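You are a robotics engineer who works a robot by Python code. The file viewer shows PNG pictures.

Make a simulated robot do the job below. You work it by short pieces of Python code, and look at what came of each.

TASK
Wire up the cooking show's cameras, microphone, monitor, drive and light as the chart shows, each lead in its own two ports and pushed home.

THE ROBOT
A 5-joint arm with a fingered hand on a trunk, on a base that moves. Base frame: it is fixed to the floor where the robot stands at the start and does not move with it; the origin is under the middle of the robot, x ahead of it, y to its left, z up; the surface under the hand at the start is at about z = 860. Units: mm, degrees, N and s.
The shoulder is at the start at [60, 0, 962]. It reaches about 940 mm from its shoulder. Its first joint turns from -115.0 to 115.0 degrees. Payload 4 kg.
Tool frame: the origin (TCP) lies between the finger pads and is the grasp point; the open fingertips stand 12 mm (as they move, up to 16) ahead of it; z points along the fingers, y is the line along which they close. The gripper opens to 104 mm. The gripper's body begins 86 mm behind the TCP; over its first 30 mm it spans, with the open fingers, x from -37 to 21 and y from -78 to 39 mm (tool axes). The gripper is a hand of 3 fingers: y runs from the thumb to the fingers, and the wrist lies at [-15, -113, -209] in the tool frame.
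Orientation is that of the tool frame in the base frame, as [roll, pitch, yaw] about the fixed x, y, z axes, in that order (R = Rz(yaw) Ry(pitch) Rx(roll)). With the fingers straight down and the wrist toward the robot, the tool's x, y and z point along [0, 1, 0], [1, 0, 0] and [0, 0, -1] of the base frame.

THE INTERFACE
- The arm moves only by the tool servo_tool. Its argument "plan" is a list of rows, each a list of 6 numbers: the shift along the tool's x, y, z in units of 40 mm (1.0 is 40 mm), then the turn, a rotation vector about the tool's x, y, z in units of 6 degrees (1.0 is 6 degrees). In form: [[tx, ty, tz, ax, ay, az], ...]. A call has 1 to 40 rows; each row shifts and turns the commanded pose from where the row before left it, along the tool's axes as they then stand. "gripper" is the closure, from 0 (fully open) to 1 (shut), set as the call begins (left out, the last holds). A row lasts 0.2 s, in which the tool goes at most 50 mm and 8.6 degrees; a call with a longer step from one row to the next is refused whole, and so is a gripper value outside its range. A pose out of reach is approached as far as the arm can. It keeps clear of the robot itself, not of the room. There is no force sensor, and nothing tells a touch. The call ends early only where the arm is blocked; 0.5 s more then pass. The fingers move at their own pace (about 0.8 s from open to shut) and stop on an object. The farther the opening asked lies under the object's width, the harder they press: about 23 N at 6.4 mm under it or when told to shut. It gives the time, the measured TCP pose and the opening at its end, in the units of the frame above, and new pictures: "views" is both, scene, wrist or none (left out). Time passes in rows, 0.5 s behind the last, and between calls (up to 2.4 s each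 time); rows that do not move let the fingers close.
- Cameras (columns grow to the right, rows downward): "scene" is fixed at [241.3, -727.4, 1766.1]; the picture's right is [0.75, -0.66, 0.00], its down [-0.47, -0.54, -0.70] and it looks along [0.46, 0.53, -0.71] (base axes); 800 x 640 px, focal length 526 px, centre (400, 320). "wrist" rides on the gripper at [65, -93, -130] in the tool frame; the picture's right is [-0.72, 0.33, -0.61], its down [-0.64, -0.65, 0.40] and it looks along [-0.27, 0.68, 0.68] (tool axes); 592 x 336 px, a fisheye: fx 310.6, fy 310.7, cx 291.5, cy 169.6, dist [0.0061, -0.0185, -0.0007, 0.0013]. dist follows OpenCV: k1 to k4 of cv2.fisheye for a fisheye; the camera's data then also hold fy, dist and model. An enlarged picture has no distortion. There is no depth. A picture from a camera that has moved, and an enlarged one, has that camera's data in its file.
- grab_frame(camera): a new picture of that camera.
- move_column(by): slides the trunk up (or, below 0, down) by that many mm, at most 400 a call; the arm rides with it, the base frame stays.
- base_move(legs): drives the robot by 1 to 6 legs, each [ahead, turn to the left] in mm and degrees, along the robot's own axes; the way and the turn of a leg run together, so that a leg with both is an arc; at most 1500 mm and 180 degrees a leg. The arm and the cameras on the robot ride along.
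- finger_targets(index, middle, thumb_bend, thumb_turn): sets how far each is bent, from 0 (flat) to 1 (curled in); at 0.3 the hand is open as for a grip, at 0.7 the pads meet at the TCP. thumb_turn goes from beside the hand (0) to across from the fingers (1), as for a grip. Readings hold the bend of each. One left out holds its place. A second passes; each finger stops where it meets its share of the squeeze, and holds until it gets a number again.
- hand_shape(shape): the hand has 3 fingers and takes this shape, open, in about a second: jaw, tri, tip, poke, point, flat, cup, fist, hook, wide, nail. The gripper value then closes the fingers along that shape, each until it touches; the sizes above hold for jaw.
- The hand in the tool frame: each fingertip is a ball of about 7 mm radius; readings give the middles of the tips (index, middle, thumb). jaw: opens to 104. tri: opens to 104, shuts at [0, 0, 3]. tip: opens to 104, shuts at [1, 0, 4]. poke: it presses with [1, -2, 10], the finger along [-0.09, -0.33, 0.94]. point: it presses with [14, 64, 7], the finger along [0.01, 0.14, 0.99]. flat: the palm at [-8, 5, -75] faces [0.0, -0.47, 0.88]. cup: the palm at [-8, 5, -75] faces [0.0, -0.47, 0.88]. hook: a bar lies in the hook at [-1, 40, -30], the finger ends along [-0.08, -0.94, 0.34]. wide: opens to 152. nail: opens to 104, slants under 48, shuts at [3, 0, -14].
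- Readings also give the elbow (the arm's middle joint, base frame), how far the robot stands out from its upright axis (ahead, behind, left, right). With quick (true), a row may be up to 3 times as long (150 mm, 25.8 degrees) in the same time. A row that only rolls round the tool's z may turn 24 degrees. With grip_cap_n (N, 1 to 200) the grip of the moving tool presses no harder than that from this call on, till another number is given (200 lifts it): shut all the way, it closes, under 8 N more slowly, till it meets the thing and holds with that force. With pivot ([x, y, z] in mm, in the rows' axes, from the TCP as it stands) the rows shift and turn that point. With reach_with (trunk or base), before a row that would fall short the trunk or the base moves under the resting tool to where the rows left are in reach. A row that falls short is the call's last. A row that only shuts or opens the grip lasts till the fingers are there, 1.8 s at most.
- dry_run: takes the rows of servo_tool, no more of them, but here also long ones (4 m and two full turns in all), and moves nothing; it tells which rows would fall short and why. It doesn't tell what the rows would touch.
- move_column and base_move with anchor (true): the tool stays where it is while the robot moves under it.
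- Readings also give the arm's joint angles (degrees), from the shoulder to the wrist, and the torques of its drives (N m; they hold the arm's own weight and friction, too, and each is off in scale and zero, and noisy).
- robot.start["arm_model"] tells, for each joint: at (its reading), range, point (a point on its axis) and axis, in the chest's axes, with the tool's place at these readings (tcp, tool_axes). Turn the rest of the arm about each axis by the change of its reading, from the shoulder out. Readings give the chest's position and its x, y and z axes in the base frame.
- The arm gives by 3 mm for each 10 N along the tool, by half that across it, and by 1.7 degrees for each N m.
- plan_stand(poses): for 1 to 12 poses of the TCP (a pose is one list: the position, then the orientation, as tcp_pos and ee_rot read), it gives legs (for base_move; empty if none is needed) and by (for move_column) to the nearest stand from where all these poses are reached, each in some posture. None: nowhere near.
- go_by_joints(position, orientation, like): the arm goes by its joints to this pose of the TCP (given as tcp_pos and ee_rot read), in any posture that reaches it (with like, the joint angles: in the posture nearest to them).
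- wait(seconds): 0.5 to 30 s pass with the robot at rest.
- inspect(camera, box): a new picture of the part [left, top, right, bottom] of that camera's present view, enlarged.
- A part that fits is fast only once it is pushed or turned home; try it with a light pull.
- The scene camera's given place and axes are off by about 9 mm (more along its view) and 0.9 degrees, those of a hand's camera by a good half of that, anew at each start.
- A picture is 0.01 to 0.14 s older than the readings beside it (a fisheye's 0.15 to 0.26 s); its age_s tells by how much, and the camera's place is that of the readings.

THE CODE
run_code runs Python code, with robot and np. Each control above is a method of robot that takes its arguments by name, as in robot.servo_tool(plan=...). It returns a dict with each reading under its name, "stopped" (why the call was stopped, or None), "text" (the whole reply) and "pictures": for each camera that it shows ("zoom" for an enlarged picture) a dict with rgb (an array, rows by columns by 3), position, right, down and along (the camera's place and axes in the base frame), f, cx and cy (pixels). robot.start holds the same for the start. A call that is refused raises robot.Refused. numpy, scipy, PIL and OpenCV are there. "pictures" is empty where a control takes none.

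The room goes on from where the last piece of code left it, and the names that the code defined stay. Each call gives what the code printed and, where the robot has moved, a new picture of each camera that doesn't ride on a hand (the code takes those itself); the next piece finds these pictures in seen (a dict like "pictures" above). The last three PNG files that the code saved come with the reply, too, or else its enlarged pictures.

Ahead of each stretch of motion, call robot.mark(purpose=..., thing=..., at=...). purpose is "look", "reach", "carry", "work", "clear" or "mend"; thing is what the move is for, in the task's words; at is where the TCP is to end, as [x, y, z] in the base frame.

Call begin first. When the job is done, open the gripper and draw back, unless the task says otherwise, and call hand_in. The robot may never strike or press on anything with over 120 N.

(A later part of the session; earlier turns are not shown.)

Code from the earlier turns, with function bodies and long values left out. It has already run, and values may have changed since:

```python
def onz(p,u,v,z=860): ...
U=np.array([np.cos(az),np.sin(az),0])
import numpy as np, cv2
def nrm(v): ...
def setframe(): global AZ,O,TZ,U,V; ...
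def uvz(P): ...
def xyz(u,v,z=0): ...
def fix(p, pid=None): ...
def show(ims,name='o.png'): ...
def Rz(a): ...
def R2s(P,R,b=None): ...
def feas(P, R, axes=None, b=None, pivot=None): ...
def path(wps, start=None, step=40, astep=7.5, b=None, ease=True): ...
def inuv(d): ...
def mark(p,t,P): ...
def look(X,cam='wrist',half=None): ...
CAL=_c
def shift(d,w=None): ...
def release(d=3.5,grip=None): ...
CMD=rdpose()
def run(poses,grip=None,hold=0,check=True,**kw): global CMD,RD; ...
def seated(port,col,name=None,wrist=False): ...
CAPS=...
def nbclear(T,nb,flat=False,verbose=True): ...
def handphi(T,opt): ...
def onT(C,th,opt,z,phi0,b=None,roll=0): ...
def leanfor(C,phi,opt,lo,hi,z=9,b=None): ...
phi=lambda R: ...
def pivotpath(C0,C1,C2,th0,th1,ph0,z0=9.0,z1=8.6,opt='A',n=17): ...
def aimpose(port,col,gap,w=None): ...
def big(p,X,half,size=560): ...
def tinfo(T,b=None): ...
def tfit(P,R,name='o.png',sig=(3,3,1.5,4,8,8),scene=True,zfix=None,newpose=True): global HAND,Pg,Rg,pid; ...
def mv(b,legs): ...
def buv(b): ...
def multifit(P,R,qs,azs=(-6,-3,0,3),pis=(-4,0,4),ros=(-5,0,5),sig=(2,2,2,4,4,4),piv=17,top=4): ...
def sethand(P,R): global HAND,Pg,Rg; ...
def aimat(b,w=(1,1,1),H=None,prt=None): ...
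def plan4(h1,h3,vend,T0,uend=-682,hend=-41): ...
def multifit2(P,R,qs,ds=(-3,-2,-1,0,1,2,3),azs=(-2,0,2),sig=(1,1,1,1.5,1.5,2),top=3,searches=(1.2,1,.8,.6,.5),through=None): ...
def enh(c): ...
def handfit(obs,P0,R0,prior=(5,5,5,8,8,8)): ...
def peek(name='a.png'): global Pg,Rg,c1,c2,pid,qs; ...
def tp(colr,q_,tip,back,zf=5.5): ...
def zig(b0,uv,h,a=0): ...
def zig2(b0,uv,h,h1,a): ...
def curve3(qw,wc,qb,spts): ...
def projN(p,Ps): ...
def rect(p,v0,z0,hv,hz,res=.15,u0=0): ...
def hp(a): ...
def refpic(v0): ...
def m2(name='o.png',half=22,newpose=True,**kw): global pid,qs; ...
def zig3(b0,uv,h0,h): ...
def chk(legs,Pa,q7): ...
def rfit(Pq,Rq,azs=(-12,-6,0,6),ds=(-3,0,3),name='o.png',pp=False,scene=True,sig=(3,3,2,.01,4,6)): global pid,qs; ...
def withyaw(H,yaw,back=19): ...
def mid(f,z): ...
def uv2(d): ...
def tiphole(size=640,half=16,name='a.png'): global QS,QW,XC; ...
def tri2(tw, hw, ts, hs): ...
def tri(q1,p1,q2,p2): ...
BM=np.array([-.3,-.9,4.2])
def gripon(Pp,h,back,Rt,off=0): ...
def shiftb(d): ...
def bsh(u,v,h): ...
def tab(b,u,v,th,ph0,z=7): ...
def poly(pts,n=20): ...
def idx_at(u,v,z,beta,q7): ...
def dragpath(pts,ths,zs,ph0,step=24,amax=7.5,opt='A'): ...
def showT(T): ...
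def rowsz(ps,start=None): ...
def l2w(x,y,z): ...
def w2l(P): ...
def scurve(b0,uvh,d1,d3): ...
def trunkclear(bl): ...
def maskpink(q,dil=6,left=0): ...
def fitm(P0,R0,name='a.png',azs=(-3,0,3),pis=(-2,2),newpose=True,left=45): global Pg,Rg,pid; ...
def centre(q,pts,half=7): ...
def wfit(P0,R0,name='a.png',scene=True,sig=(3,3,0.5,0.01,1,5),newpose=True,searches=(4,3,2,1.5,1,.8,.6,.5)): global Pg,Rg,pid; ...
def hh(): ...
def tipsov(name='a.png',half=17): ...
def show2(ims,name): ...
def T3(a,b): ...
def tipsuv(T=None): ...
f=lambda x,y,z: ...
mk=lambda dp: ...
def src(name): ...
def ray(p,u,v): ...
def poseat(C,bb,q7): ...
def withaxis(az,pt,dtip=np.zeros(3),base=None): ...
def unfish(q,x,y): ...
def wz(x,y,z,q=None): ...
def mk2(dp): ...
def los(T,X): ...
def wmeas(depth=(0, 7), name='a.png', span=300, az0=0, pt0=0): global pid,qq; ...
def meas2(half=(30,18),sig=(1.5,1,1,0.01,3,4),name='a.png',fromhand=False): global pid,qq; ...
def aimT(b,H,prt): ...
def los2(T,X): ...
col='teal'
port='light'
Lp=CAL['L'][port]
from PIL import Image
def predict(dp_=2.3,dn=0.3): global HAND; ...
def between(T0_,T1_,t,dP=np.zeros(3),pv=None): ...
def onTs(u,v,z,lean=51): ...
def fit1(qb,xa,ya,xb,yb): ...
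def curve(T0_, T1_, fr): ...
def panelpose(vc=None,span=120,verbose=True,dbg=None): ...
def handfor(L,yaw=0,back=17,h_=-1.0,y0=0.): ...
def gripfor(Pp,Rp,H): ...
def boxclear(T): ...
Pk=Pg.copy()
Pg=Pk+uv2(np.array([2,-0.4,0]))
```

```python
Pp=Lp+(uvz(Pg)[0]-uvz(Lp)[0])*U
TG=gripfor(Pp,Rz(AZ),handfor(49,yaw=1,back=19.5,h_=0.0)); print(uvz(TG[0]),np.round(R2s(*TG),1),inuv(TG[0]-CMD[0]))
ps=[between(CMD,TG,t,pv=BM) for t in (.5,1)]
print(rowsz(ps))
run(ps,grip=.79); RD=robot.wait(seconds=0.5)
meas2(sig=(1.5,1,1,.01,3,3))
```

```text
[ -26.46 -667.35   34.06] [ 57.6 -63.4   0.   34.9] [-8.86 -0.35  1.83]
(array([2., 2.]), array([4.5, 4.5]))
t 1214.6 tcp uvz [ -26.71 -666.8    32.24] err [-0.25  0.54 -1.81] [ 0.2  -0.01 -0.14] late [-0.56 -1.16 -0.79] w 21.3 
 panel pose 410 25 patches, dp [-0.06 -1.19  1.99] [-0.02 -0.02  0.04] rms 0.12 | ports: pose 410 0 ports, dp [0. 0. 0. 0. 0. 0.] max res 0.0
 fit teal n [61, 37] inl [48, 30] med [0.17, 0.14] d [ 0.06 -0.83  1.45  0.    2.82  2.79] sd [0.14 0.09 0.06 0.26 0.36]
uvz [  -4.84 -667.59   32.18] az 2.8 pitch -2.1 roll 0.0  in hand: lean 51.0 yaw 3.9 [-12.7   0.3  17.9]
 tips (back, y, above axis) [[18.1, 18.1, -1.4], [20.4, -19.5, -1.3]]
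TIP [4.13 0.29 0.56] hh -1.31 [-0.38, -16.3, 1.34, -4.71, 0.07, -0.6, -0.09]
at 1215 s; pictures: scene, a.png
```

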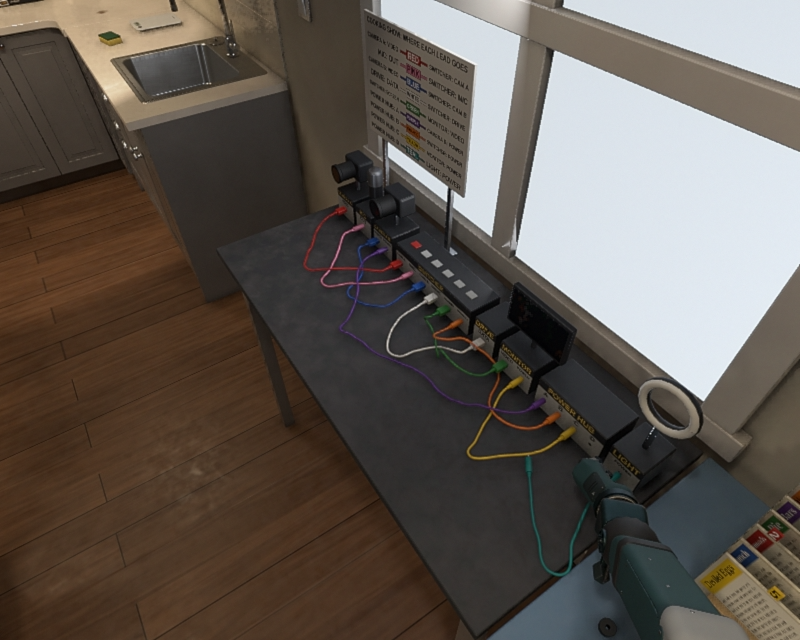

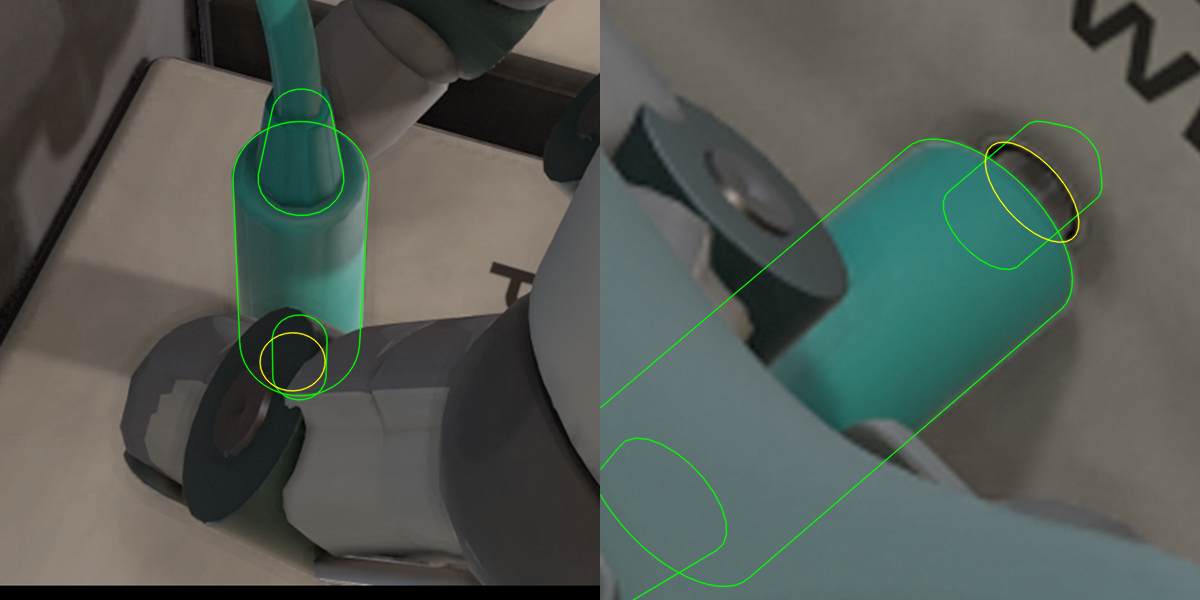

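```python
run([shift(uv2(np.array([0,0.6,1.5])))])
ps=[CMD]*3+[shift(uv2(np.array(d))) for d in [(3,-0.2,-0.4),(6.5,-0.5,-0.8),(10,-0.8,-1.1),(13.5,-1.0,-1.3)]]
mark('work','teal lead, plug home in the light',ps[-1][0])
run(ps,grip=1.0,grip_cap_n=18); RD=robot.wait(seconds=0.5)
Pg=Lp-0.5*U; Rg=Rz(AZ)
meas2(sig=(2.5,.5,.5,.01,2,2))
```

```text
t 1215.6 tcp uvz [ -27.52 -665.53   33.44] err [-1.07  1.22 -2.12] [ 0.07  0.1  -0.02] late [-0.37  0.77 -0.6 ] w 22.4 
t 1217.9 tcp uvz [ -20.63 -665.81   32.88] err [-7.67  1.88 -1.37] [-0.22  0.24  0.19] late [-0.13 -0.3  -0.95] w 4.7 
 panel pose 411 3 patches, dp [7.15 1.05 0.83] [-0.05  0.01 -0.14] rms 0.61 | ports: pose 411 0 ports, dp [0. 0. 0. 0. 0. 0.] max res 0.0
 panel pose 412 1 patches, dp [ 5.93 -1.93  0.87] [-0.01  0.   -0.04] rms 0.01 | ports: pose 412 0 ports, dp [0. 0. 0. 0. 0. 0.] max res 0.0
 panel pose 413 23 patches, dp [ 0.59 -1.54  1.21] [-0.02 -0.05  0.04] rms 0.12 | ports: pose 413 0 ports, dp [0. 0. 0. 0. 0. 0.] max res 0.0
 fit teal n [41, 33] inl [37, 33] med [0.1, 0.1] d [ 0.36 -0.76  0.14  0.    0.58  2.46] sd [0.17 0.1  0.14 0.53 0.37]
uvz [  -0.14 -667.56   31.29] az 2.5 pitch -0.6 roll 0.0  in hand: lean 49.3 yaw 3.3 [-11.1   0.2  17. ]
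 tips (back, y, above axis) [[17.2, 8.4, -1.1], [18.7, -12.7, 0.1]]
TIP [ 8.84  0.27 -0.1 ] hh -0.08 [14.02, -17.44, 1.4, -6.05, 0.06, -1.37, -0.44]
at 1218 s; pictures: scene, a.png
```

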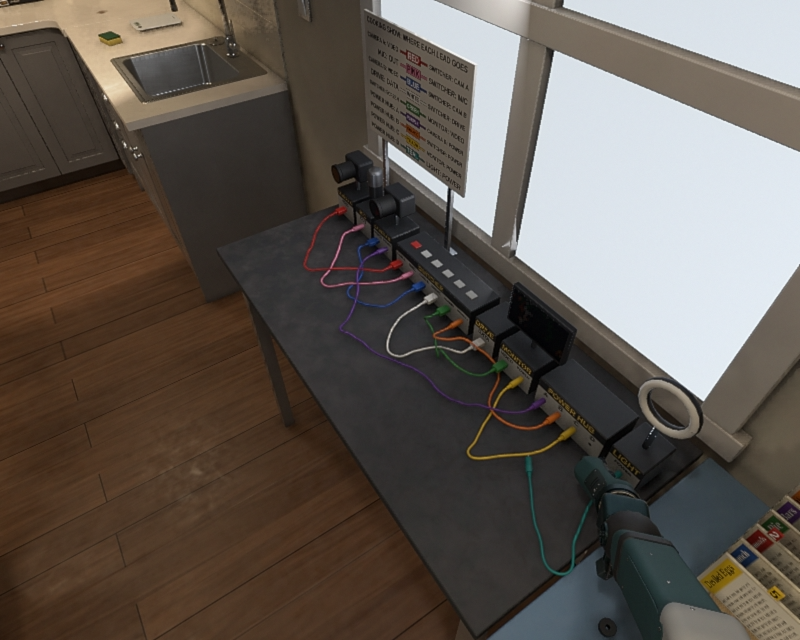

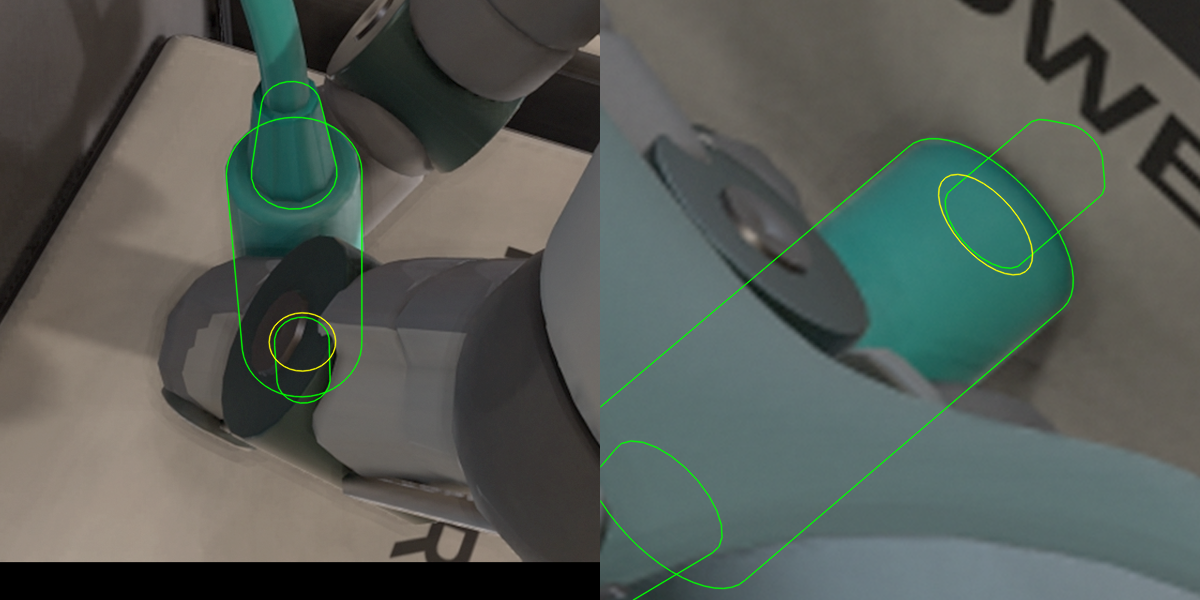

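```python
run([shift(uv2(np.array(d))) for d in [(-5,0.6,0.4),(-8.3,1.0,0.7),(-10.2,1.2,0.8)]],grip_cap_n=9); print(RD['joint torques'])
ims=seated(port,col)
release(2,grip=.78)
RD=robot.wait(seconds=0.5)
ims+=seated(port,col); show(ims,'a.png')
b=look(xyz(-110,-610,6),'scene',half=110); Image.fromarray(b['rgb']).save('b.png')
```

```text
t 1219.6 tcp uvz [ -22.78 -666.72   32.54] err [ 0.38 -0.19 -2.52] [-0.33  0.11  0.35] late [-0.67 -0.46  0.7 ] w 4.4 
[1.58, -19.81, 1.19, -6.79, 0.07, -1.36, -0.23]
light teal uvz [   0.15 -667.37   31.29] az 0.1 pitch -0.1 roll 0.0
t 1220.5 tcp uvz [ -22.03 -666.41   34.68] err [-0.87  0.13 -0.37] [-0.03  0.1  -0.01] late [-0.98  0.19 -1.45] w 24.1 
light teal uvz [  -0.25 -667.39   31.29] az -0.2 pitch -0.2 roll -0.0
at 1221 s; pictures: scene, a.png, b.png
```

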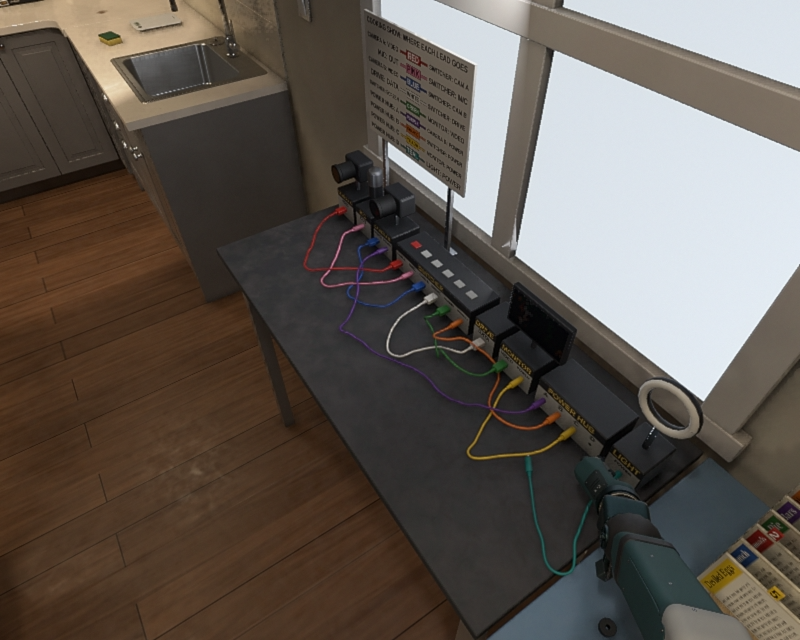

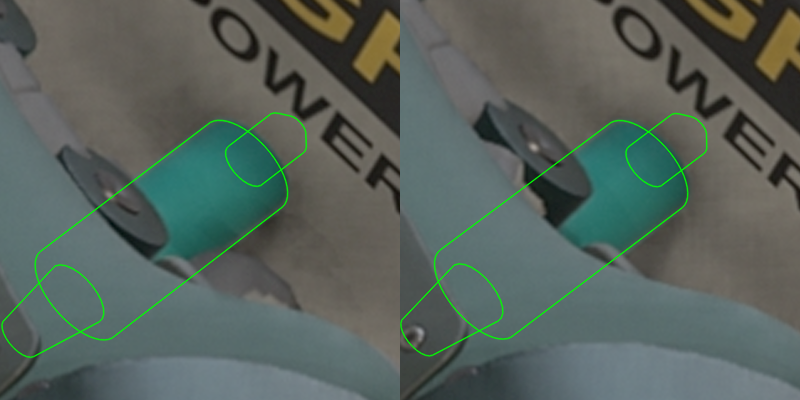

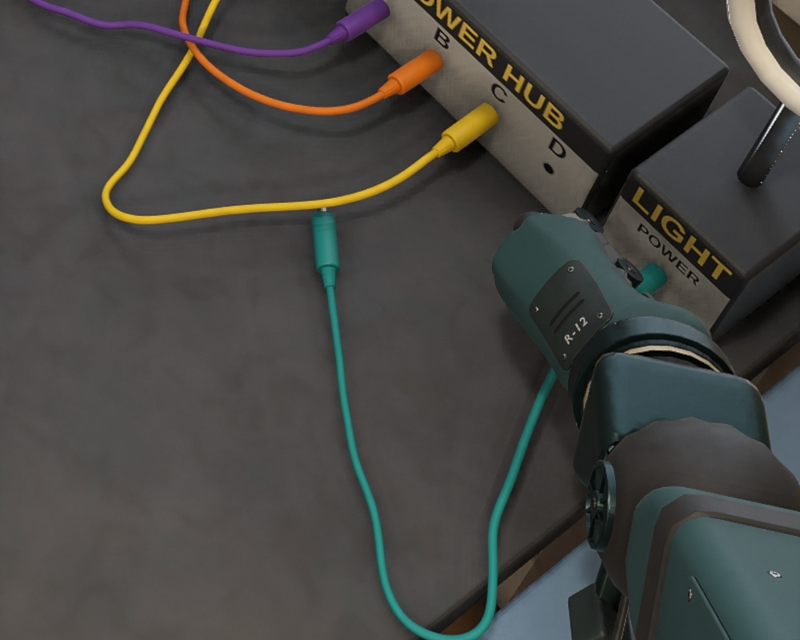

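```python
qb=fix(b)
PT2,RT2,o2=fit1(qb,324,216,327,266)
for x,y in [(333,300),(345,410),(370,490),(382,570),(400,615),(440,636),(480,625),(492,580),(497,510),(520,450),(550,375)]: print(uvz(onz(qb,x,y,TZ+2.2)).round(0)[:2],end=' ')
print()
pid=panelpose(span=300)
w=robot.grab_frame(camera='wrist')['pictures']['wrist']; qwf=fix(w,pid)
Image.fromarray(w['rgb']).resize((1184,672),Image.BICUBIC).save('a.png')
for x,y in [(150,218),(200,214),(250,209),(300,206),(350,199),(400,180),(430,155)]: print((x,y),[uvz(onz(qb,x,y,TZ+z)).round(0)[:2].tolist() for z in (2.2,10,20)])
```

```text
fit teal n [89] inl [89] med [0.06] d [-0.6  -0.03 -0.01  0.    0.3   1.69] sd [0.11 0.03 0.1  0.47 0.2 ]
uvz [-101.9  -545.14    5.91] az 51.6 pitch -0.3 roll 0.0
[-128. -581.] [-163. -626.] [-180. -661.] [-201. -691.] [-209. -710.] [-200. -726.] [-182. -733.] [-163. -722.] [-138. -701.] [-107. -687.] [ -67. -669.] 
 panel pose 414 26 patches, dp [ 1.   -1.87  1.46] [ 0.01 -0.03  0.  ] rms 0.12 | ports: pose 414 0 ports, dp [0. 0. 0. 0. 0. 0.] max res 0.0
(150, 218) [[-175.0, -494.0], [-179.0, -497.0], [-183.0, -501.0]]
(200, 214) [[-152.0, -507.0], [-156.0, -510.0], [-160.0, -513.0]]
(250, 209) [[-129.0, -519.0], [-132.0, -522.0], [-137.0, -525.0]]
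(300, 206) [[-106.0, -532.0], [-110.0, -535.0], [-115.0, -538.0]]
(350, 199) [[-81.0, -544.0], [-85.0, -546.0], [-91.0, -550.0]]
(400, 180) [[-51.0, -550.0], [-56.0, -553.0], [-61.0, -556.0]]
(430, 155) [[-27.0, -549.0], [-32.0, -551.0], [-38.0, -554.0]]
at 1221 s; pictures: a.png
```

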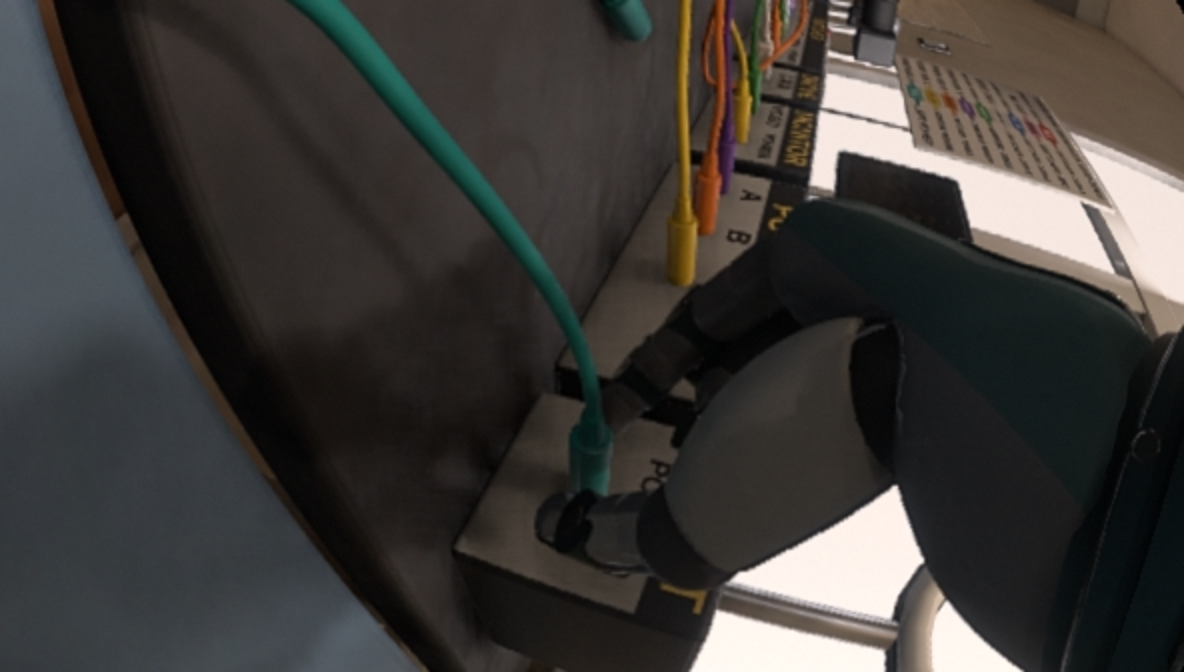

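```python
port='hubD'; Lp=CAL['L'][port]
w0=(CMD[0]+uv2(np.array([-14,0,22])),CMD[1]); w0=feas(*w0,axes=[U])
ps=path([w0,onTs(-115,-672,52),onTs(-157,-678,28),onTs(-160,-678,9.2)],step=32)
ps+=[onTs(u,v,8.1) for u,v in [(-167,-673),(-179,-664),(-192,-654),(-205,-644),(-217,-634),(-227,-624),(-233,-616)]]
print(rowsz(ps))
mark('work','teal lead, loop to the left so its last plug faces the hub',ps[-1][0])
run(ps)
b=look(xyz(-140,-600,6),'scene',half=120); Image.fromarray(b['rgb']).save('b.png')
```

```text
(array([0.9, 1.5, 2.1, 2.1, 1.7, 1.2, 0.1, 0.8, 1.4, 1.5, 1.5, 1.4, 1.2, 0.8]), array([15.1, 27.9, 30.1, 30. , 30. , 28.4,  9. ,  8.6, 14.9, 16.3, 16.3, 15.6, 14.1,  9.9]))
t 1224.3 tcp uvz [-237.63 -618.82    7.16] err [-0.67 -2.22 -2.23] [ 0.03 -0.14  0.12] late [-0.96 -1.67 -1.88] w 24.1
at 1225 s; pictures: scene, b.png
```

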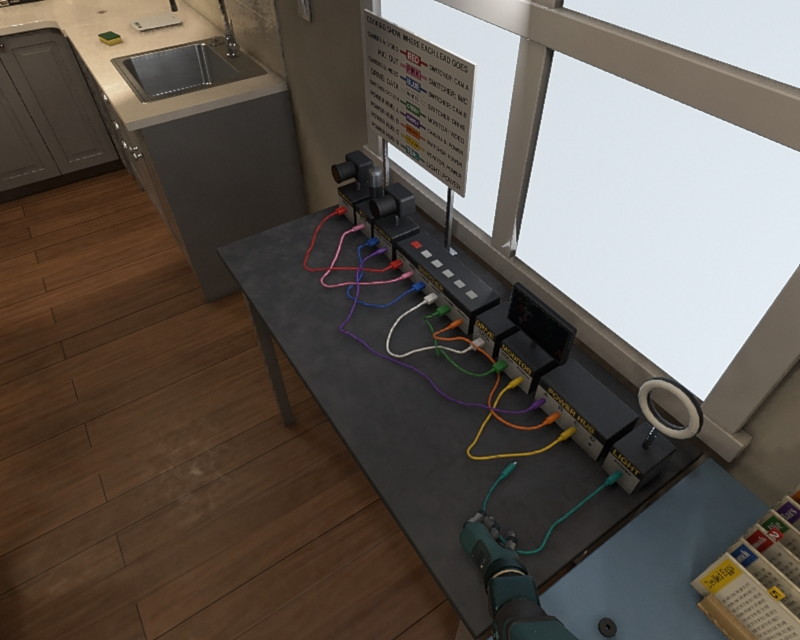

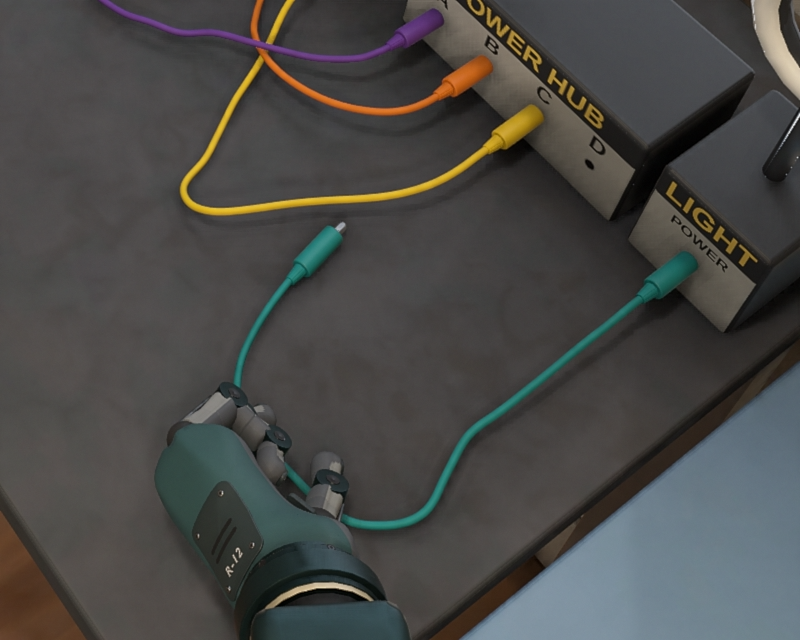

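```python
qb=fix(b)
PT2,RT2,o2=fit1(qb,334,234,302,266)
c=uvz(PT2-18*RT2[:,0]); print(c,handphi(onTs(c[0],c[1],7),'A'))
for x,y in [(635,302),(580,345),(520,395),(475,428),(455,460),(435,500),(400,523),(350,520)]: print((x,y),[uvz(onz(qb,x,y,TZ+z)).round(0)[:2].tolist() for z in (2.2,15)])
pid=panelpose(vc=-600,span=300)
w=robot.grab_frame(camera='wrist')['pictures']['wrist']; qwf=fix(w,pid)
Image.fromarray(w['rgb']).resize((1184,672),Image.BICUBIC).save('a.png')
```

```text
fit teal n [0] inl [0] med [None] d [0. 0. 0. 0. 0. 0.] sd [4.  4.  0.1 0.5 8. ]
uvz [-135.53 -541.41    6.  ] az 9.6 pitch 0.0 roll 0.0
[-153.27 -544.41    6.  ] 13.129495088157427
(635, 302) [[-25.0, -662.0], [-32.0, -665.0]]
(580, 345) [[-68.0, -663.0], [-75.0, -665.0]]
(520, 395) [[-115.0, -664.0], [-122.0, -667.0]]
(475, 428) [[-148.0, -664.0], [-154.0, -666.0]]
(455, 460) [[-168.0, -670.0], [-174.0, -672.0]]
(435, 500) [[-191.0, -679.0], [-196.0, -681.0]]
(400, 523) [[-214.0, -677.0], [-219.0, -680.0]]
(350, 520) [[-233.0, -662.0], [-238.0, -665.0]]
 panel pose 415 7 patches, dp [ 0.23 -0.94  2.33] [-0.03 -0.01 -0.01] rms 0.08 | ports: pose 415 0 ports, dp [0. 0. 0. 0. 0. 0.] max res 0.0
 panel pose 416 8 patches, dp [ 0.23 -1.02  2.38] [-0.05 -0.02  0.  ] rms 0.08 | ports: pose 416 0 ports, dp [0. 0. 0. 0. 0. 0.] max res 0.0
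 panel pose 417 7 patches, dp [ 0.22 -0.96  2.33] [-0.03 -0.01 -0.01] rms 0.07 | ports: pose 417 0 ports, dp [0. 0. 0. 0. 0. 0.] max res 0.0
at 1226 s; pictures: a.png
```

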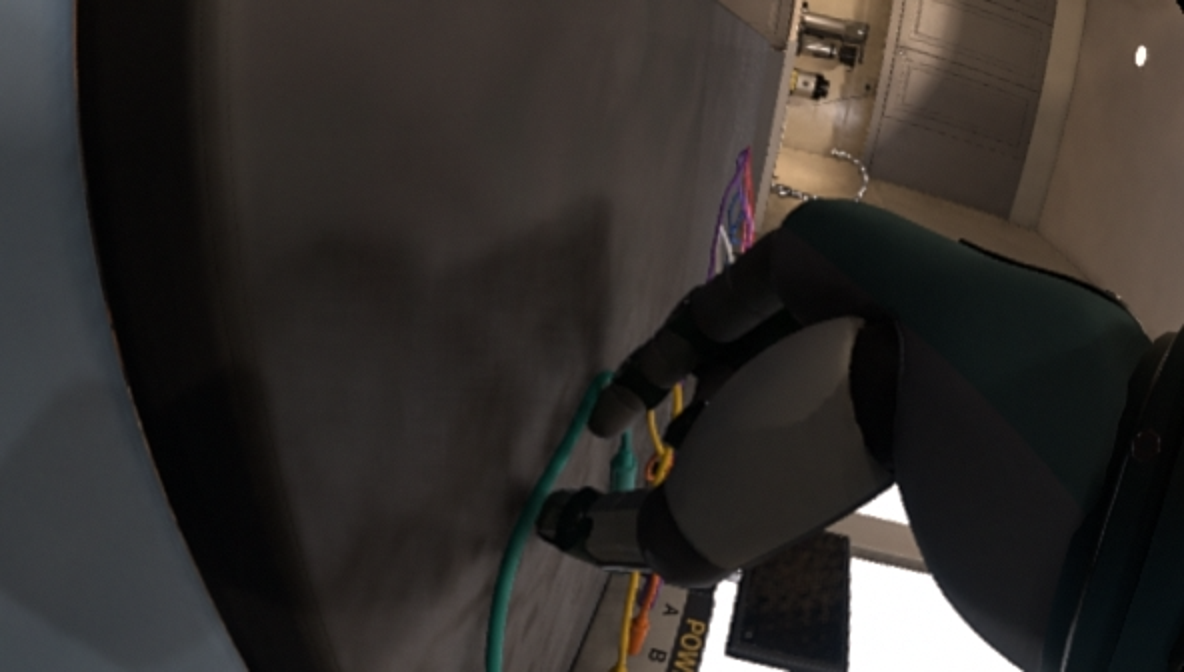

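```python
b=look(xyz(-140,-600,6),'scene',half=120); Image.fromarray(b['rgb']).save('b.png')
```

```text
at 1226 s; pictures: b.png
```

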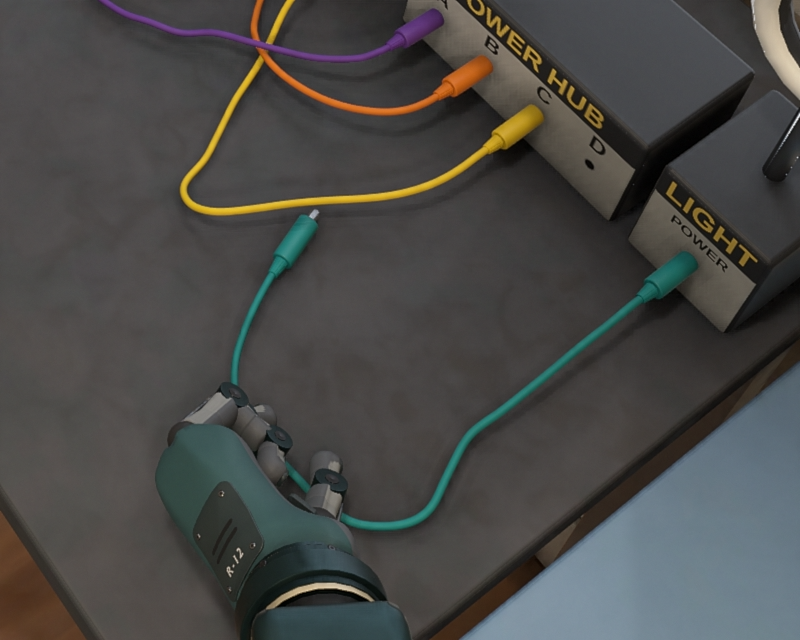

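```python
qb=fix(b)
PT2,RT2,o2=fit1(qb,308,221,283,258)
c=uvz(PT2-18*RT2[:,0]); print(c,handphi(onTs(c[0],c[1],7),'A'))
ps=path([onTs(-226,-612,27),onTs(c[0]-12,c[1]-14,36)],step=32)
mark('reach','teal lead, plug for hub port D',ps[-1][0])
run(ps); RD=robot.wait(seconds=0.6)
b=look(xyz(-140,-600,6),'scene',half=120); Image.fromarray(b['rgb']).save('b.png')
pid=panelpose(vc=-560,span=300)
w=robot.grab_frame(camera='wrist')['pictures']['wrist']; qwf=fix(w,pid)
Image.fromarray(w['rgb']).resize((1184,672),Image.BICUBIC).save('a.png')
```

```text
fit teal n [89] inl [89] med [0.05] d [-0.52 -0.61 -0.01  0.    0.23 -0.62] sd [0.1  0.03 0.1  0.46 0.18]
uvz [-142.49 -528.14    5.93] az 18.8 pitch -0.2 roll -0.0
[-159.53 -533.94    6.  ] 13.963377084627353
t 1227.6 tcp uvz [-174.53 -549.47   35.52] err [ 0.98 -1.04 -1.77] [-0.18  0.21 -0.24] late [-0.15  0.29 -2.42] w 23.9 
 panel pose 418 5 patches, dp [-0.6  -1.18  2.63] [ 0.01 -0.03 -0.01] rms 0.13 | ports: pose 418 0 ports, dp [0. 0. 0. 0. 0. 0.] max res 0.0
 panel pose 419 5 patches, dp [-0.62 -1.19  2.62] [ 0.01 -0.03 -0.01] rms 0.11 | ports: pose 419 0 ports, dp [0. 0. 0. 0. 0. 0.] max res 0.0
 panel pose 420 5 patches, dp [-0.56 -1.15  2.62] [ 0.01 -0.03 -0.01] rms 0.12 | ports: pose 420 0 ports, dp [0. 0. 0. 0. 0. 0.] max res 0.0
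at 1228 s; pictures: scene, b.png, a.png
```

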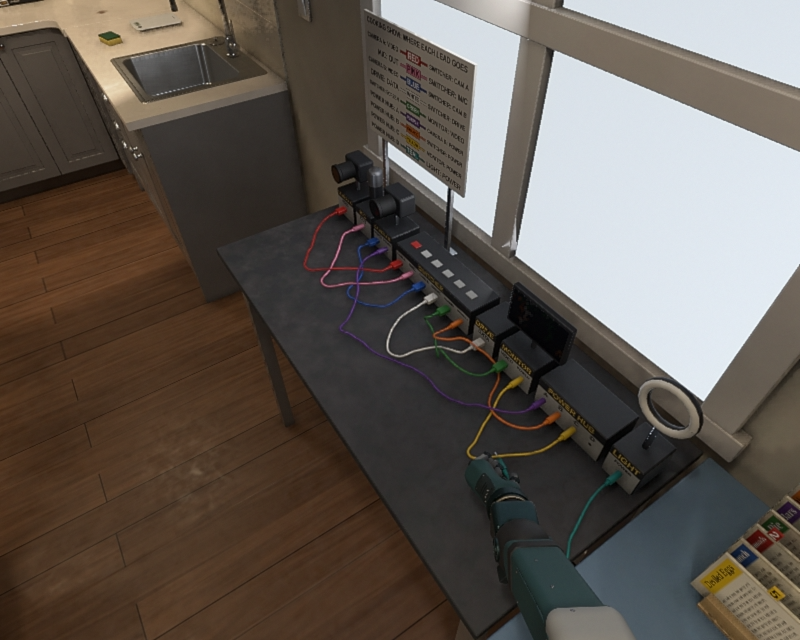

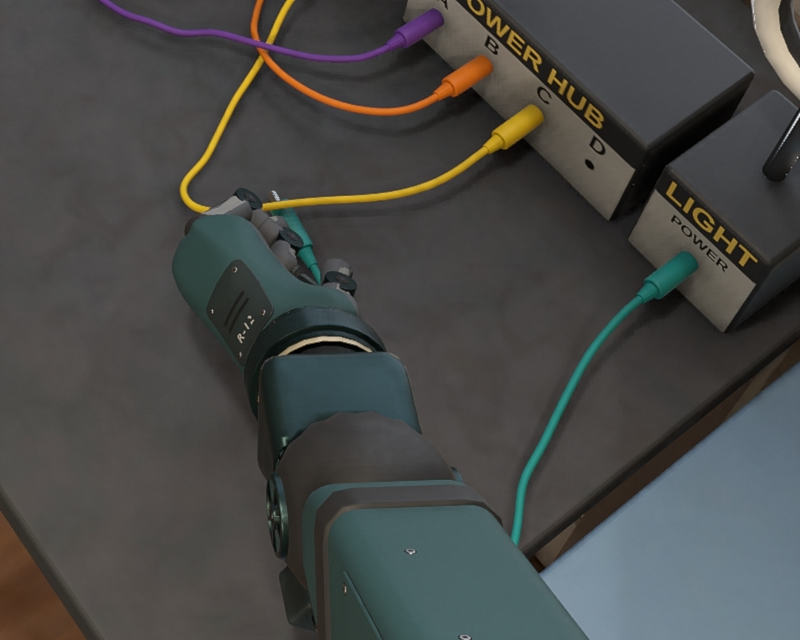

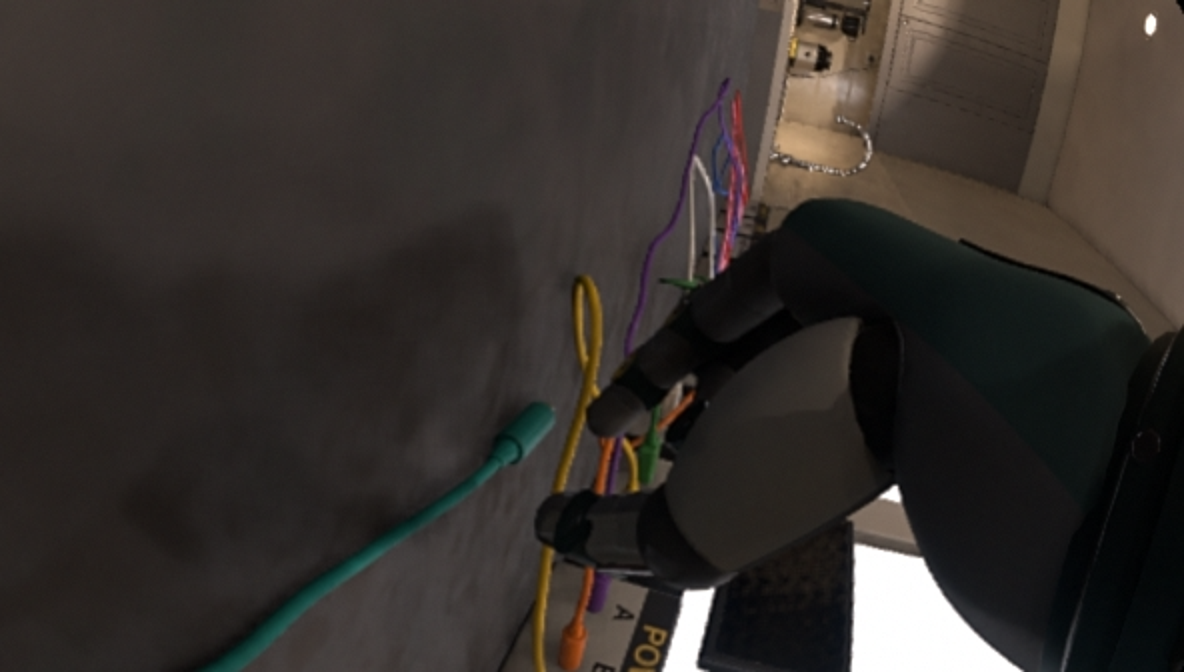

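```python
qb=fix(b); print(src('unfish'),src('projN'))
A=onz(qb,283,212,TZ+6); B=onz(qb,304,247,TZ+6); d=nrm(A-B); az=np.degrees(np.arctan2(d[1],d[0]))-AZ; print(uvz(A),az)
P0=B+29.6*d
wfit(P0,Rz(AZ+az),sig=(4,4,0.3,0.01,1,8),newpose=False); PT2,RT2=Pg.copy(),Rg.copy()
for x,y in [(497,463),(450,502),(400,533),(340,575),(290,612),(230,660)]: print(uvz(wz(x,y,2.5,qwf)).round(0),end=' ')
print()
cur=np.array([(593,295),(596,330),(592,380),(581,420),(570,460),(560,492),(546,560),(541,620),(540,660)],float)
def fishproj(X):
    best=None
    from scipy.optimize import least_squares as ls
    def f(p):
        o,dd=unfish(qwf,p[0]/2,p[1]/2); return nrm(dd)-nrm(X-o)
    return ls(f,[570,450]).x
YC=[]
for x,y in [(210,210),(265,206),(300,202),(340,199),(380,196),(420,187),(460,166)]:
    zs=np.arange(0,34,2.); e=[]
    for z in zs:
        p=fishproj(onz(qb,x,y,TZ+z)); e.append(p[0]-np.interp(p[1],cur[:,1],cur[:,0]))
    z=np.interp(0,e,zs); YC.append(uvz(onz(qb,x,y,TZ+z))); print(YC[-1].round(1))
```

```text
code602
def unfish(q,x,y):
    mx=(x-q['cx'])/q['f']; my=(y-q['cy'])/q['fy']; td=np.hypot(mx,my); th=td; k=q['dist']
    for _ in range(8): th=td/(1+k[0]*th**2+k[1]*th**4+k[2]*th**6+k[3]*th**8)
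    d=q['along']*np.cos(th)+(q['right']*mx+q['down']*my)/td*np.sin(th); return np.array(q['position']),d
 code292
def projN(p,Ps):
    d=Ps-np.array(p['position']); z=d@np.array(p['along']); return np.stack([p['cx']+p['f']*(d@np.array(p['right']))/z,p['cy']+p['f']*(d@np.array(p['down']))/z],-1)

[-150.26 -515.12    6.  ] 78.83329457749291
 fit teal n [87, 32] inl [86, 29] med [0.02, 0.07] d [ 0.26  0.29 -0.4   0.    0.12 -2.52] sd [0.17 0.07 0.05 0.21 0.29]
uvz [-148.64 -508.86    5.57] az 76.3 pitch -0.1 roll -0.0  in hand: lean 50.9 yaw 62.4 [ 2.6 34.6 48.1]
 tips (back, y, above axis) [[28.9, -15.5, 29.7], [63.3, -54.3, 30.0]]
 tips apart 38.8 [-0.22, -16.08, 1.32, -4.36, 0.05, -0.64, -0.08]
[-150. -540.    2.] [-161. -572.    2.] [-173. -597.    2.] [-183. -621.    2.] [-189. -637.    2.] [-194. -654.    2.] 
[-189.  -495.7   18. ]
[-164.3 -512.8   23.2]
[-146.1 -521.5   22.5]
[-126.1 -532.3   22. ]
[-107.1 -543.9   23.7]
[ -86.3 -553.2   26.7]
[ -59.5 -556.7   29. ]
at 1228 s; pictures: a.png
```

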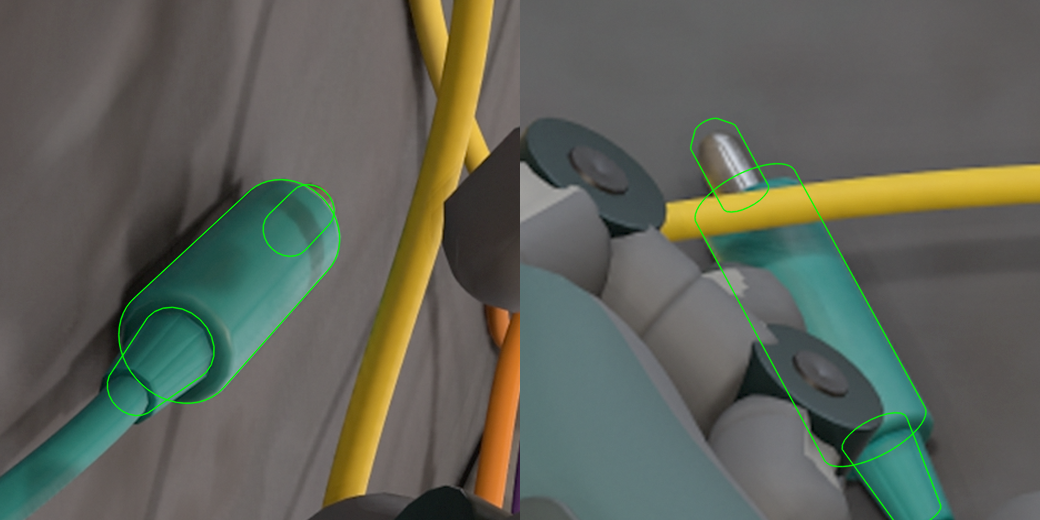

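```python
ps=[onTs(-168,-566,30),onTs(-166.5,-574,20),onTs(-166.3,-574.8,11),onTs(-163,-574.5,8.3)]
ps+=[onTs(u,v,8.1) for u,v in [(-151,-573.5),(-137,-575),(-123,-579),(-109,-584.5),(-96,-591.5),(-86,-599),(-80,-605.5)]]
print(rowsz(ps))
mark('work','teal lead, last plug turned toward hub port D',ps[-1][0])
run(ps,grip=.70); RD=robot.wait(seconds=0.6)
b=look(xyz(-110,-620,6),'scene',half=100); Image.fromarray(b['rgb']).save('b.png')
pid=panelpose(vc=-580,span=300)
w=robot.grab_frame(camera='wrist')['pictures']['wrist']; qwf=fix(w,pid)
Image.fromarray(w['rgb']).resize((1184,672),Image.BICUBIC).save('a.png')
```

```text
(array([1. , 0.4, 0. , 0.2, 0.8, 1. , 1.1, 1.1, 1.1, 1. , 0.7]), array([19.3, 12.9,  9. ,  4.3, 12. , 14.1, 14.5, 15. , 14.7, 12.5,  8.8]))
t 1230.9 tcp uvz [ -82.57 -606.68    7.61] err [ 1.44 -1.28 -1.78] [ 0.02  0.02 -0.03] late [ 2.27 -1.3  -2.13] w 31.4 
 panel pose 421 1 patches, dp [-0.96 -0.99  1.35] [ 0.   -0.   -0.01] rms 0.01 | ports: pose 421 1 ports, dp [ 0.07 -0.13  0.95  0.   -0.02 -0.  ] max res 0.1
 panel pose 422 1 patches, dp [-0.96 -0.99  1.35] [ 0.   -0.   -0.01] rms 0.01 | ports: pose 422 1 ports, dp [ 0.07 -0.13  0.95  0.   -0.02 -0.  ] max res 0.1
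 panel pose 423 3 patches, dp [-1.17 -0.89  1.67] [ 0.04 -0.01 -0.14] rms 0.19 | ports: pose 423 1 ports, dp [ 0.07 -0.13  0.95  0.   -0.02 -0.  ] max res 0.1
at 1232 s; pictures: scene, b.png, a.png
```

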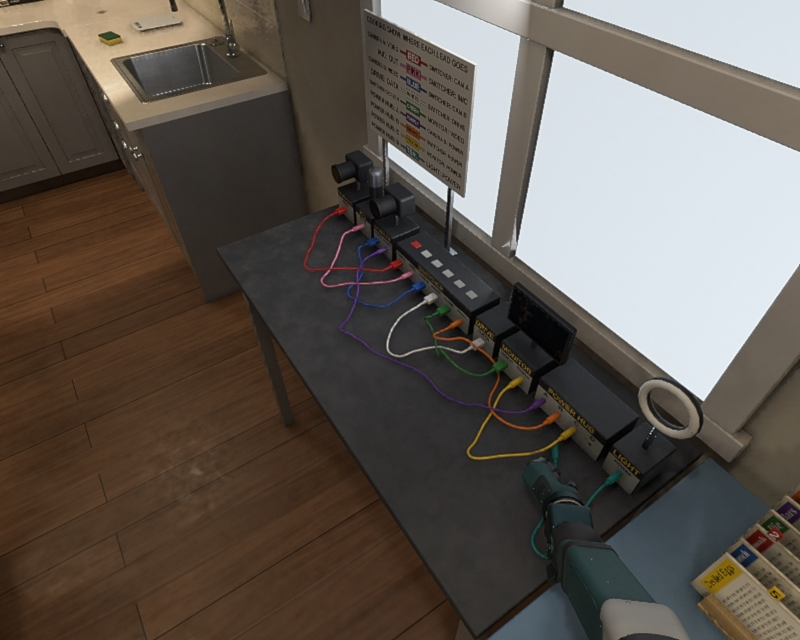

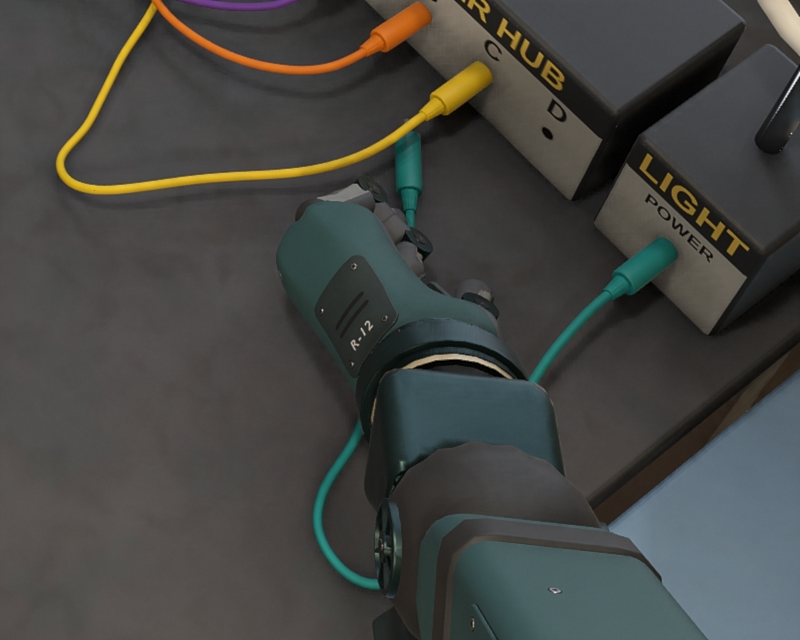

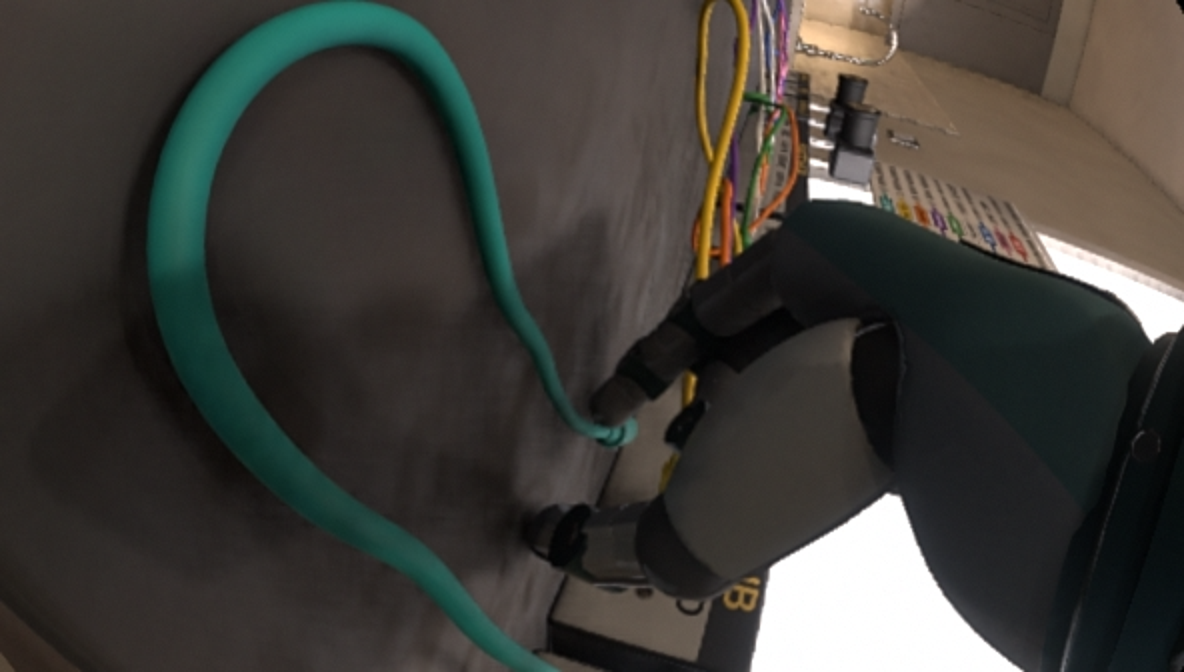

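```python
qb=fix(b)
PT2,RT2,o2=fit1(qb,408,138,409,187); show([o2],'a.png')
print(uvz(PT2-40*RT2[:,0]),tipsuv())
for x,y in [(600,433),(570,415),(545,365),(520,315),(490,220),(455,90),(400,30),(300,28),(200,130),(178,260),(230,410),(320,505),(410,560)]: print(uvz(wz(x,y,2.5,qwf)).round(0)[:2],end=' ')
```

```text
fit teal n [80] inl [80] med [0.07] d [ 0.66  0.07 -0.01  0.    0.24  0.79] sd [0.14 0.04 0.1  0.48 0.22]
uvz [ -40.46 -554.29    5.93] az 46.7 pitch -0.2 roll 0.0
[ -67.9 -583.4    6.1] [array([ -82.8, -582.9,    8.6]), array([ -77.9, -630. ,    7.6])]
[ -60. -577.] [-102. -611.] [-133. -629.] [-154. -641.] [-177. -651.] [-197. -659.] [-206. -669.] [-209. -682.] [-205. -693.] [-197. -697.] [-184. -698.] [-165. -693.] [-139. -682.]
at 1232 s; pictures: a.png
```

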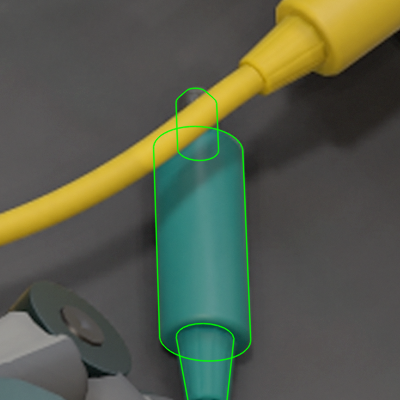

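```python
print(CAPS)
for u,v in [(-72,-606),(-62,-609),(-50,-611),(-42,-615),(-35,-620),(-30,-625)]:
    T=onTs(u,v,8.1); print((u,v),round(handphi(T,'A'),1),nbclear(T,'hubC'),nbclear(T,'light'))
```

```text
[('idx1', (0.5, 11, 4), (1, 19, -9), 7.3), ('idx2', (1, 19, -9), (2, 32, -29), 8.3), ('idx3', (2, 34, -31), (5, 28, -72), 9.5), ('mid1', (-9, -3, -55), (-10, 3, -35), 7.5), ('mid2', (-10, 3, -35), (-10, 30, -37), 8.3), ('mid3', (-10, 33, -39), (-11, 28, -75), 9.5), ('th1', (0, -11, 3), (0, -24, -13), 9), ('th2', (0, -24, -13), (0, -40, -55), 10), ('th3', (0, -42, -60), (0, -40, -90), 17)]
(-72, -606) 5.3 {'body': (np.float64(49.7), 'idx1'), 'boot': (np.float64(45.4), 'idx2'), 'cord': (np.float64(18.1), 'idx2'), 'table': (np.float64(-1.5), 'th1')} {'body': (np.float64(50.5), 'th2'), 'boot': (np.float64(45.3), 'th2'), 'cord': (np.float64(21.3), 'th2'), 'table': (np.float64(-1.5), 'th1')}
(-62, -609) 4.6 {'body': (np.float64(44.2), 'idx2'), 'boot': (np.float64(39.5), 'idx2'), 'cord': (np.float64(12.6), 'idx3'), 'table': (np.float64(-1.5), 'th1')} {'body': (np.float64(41.2), 'th2'), 'boot': (np.float64(36.6), 'th2'), 'cord': (np.float64(14.9), 'th2'), 'table': (np.float64(-1.5), 'th1')}
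(-50, -611) 3.8 {'body': (np.float64(36.6), 'idx2'), 'boot': (np.float64(32.4), 'idx2'), 'cord': (np.float64(9.8), 'idx3'), 'table': (np.float64(-1.5), 'th1')} {'body': (np.float64(31.6), 'th2'), 'boot': (np.float64(27.7), 'th2'), 'cord': (np.float64(10.4), 'th2'), 'table': (np.float64(-1.5), 'th1')}
(-42, -615) 3.1 {'body': (np.float64(33.6), 'idx2'), 'boot': (np.float64(28.7), 'idx3'), 'cord': (np.float64(13.4), 'idx3'), 'table': (np.float64(-1.5), 'th1')} {'body': (np.float64(23.8), 'th2'), 'boot': (np.float64(20.0), 'th2'), 'cord': (np.float64(6.3), 'th3'), 'table': (np.float64(-1.5), 'th1')}
(-35, -620) 2.5 {'body': (np.float64(31.1), 'idx3'), 'boot': (np.float64(26.5), 'idx3'), 'cord': (np.float64(18.0), 'idx3'), 'table': (np.float64(-1.5), 'th1')} {'body': (np.float64(16.2), 'th2'), 'boot': (np.float64(12.4), 'th2'), 'cord': (np.float64(2.1), 'th2'), 'table': (np.float64(-1.5), 'th1')}
(-30, -625) 2.0 {'body': (np.float64(30.5), 'idx3'), 'boot': (np.float64(27.2), 'idx3'), 'cord': (np.float64(22.7), 'idx3'), 'table': (np.float64(-1.5), 'th1')} {'body': (np.float64(9.9), 'th2'), 'boot': (np.float64(5.9), 'th2'), 'cord': (np.float64(-2.4), 'th2'), 'table': (np.float64(-1.5), 'th1')}
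at 1232 s; pictures: none, as the robot has not moved
```

```python
ps=[onTs(u,v,8.1) for u,v in [(-76,-609),(-69,-614),(-60,-617.5),(-50,-619),(-41,-619.5),(-35,-620)]]
run(ps,grip=.80); RD=robot.wait(seconds=0.6)
b=look(xyz(-70,-620,6),'scene',half=70); Image.fromarray(b['rgb']).save('b.png')
pid=panelpose(vc=-580,span=300)
w=robot.grab_frame(camera='wrist')['pictures']['wrist']; qwf=fix(w,pid)
Image.fromarray(w['rgb']).resize((1184,672),Image.BICUBIC).save('a.png')
```

```text
t 1233.4 tcp uvz [ -38.35 -620.67    8.87] err [ 0.65 -1.   -0.52] [ 0.03 -0.   -0.02] late [ 0.59  0.17 -1.97] w 21.2 
 panel pose 424 19 patches, dp [-0.65 -1.23  1.38] [-0.03 -0.03 -0.  ] rms 0.10 | ports: pose 424 0 ports, dp [0. 0. 0. 0. 0. 0.] max res 0.0
at 1234 s; pictures: scene, b.png, a.png
```

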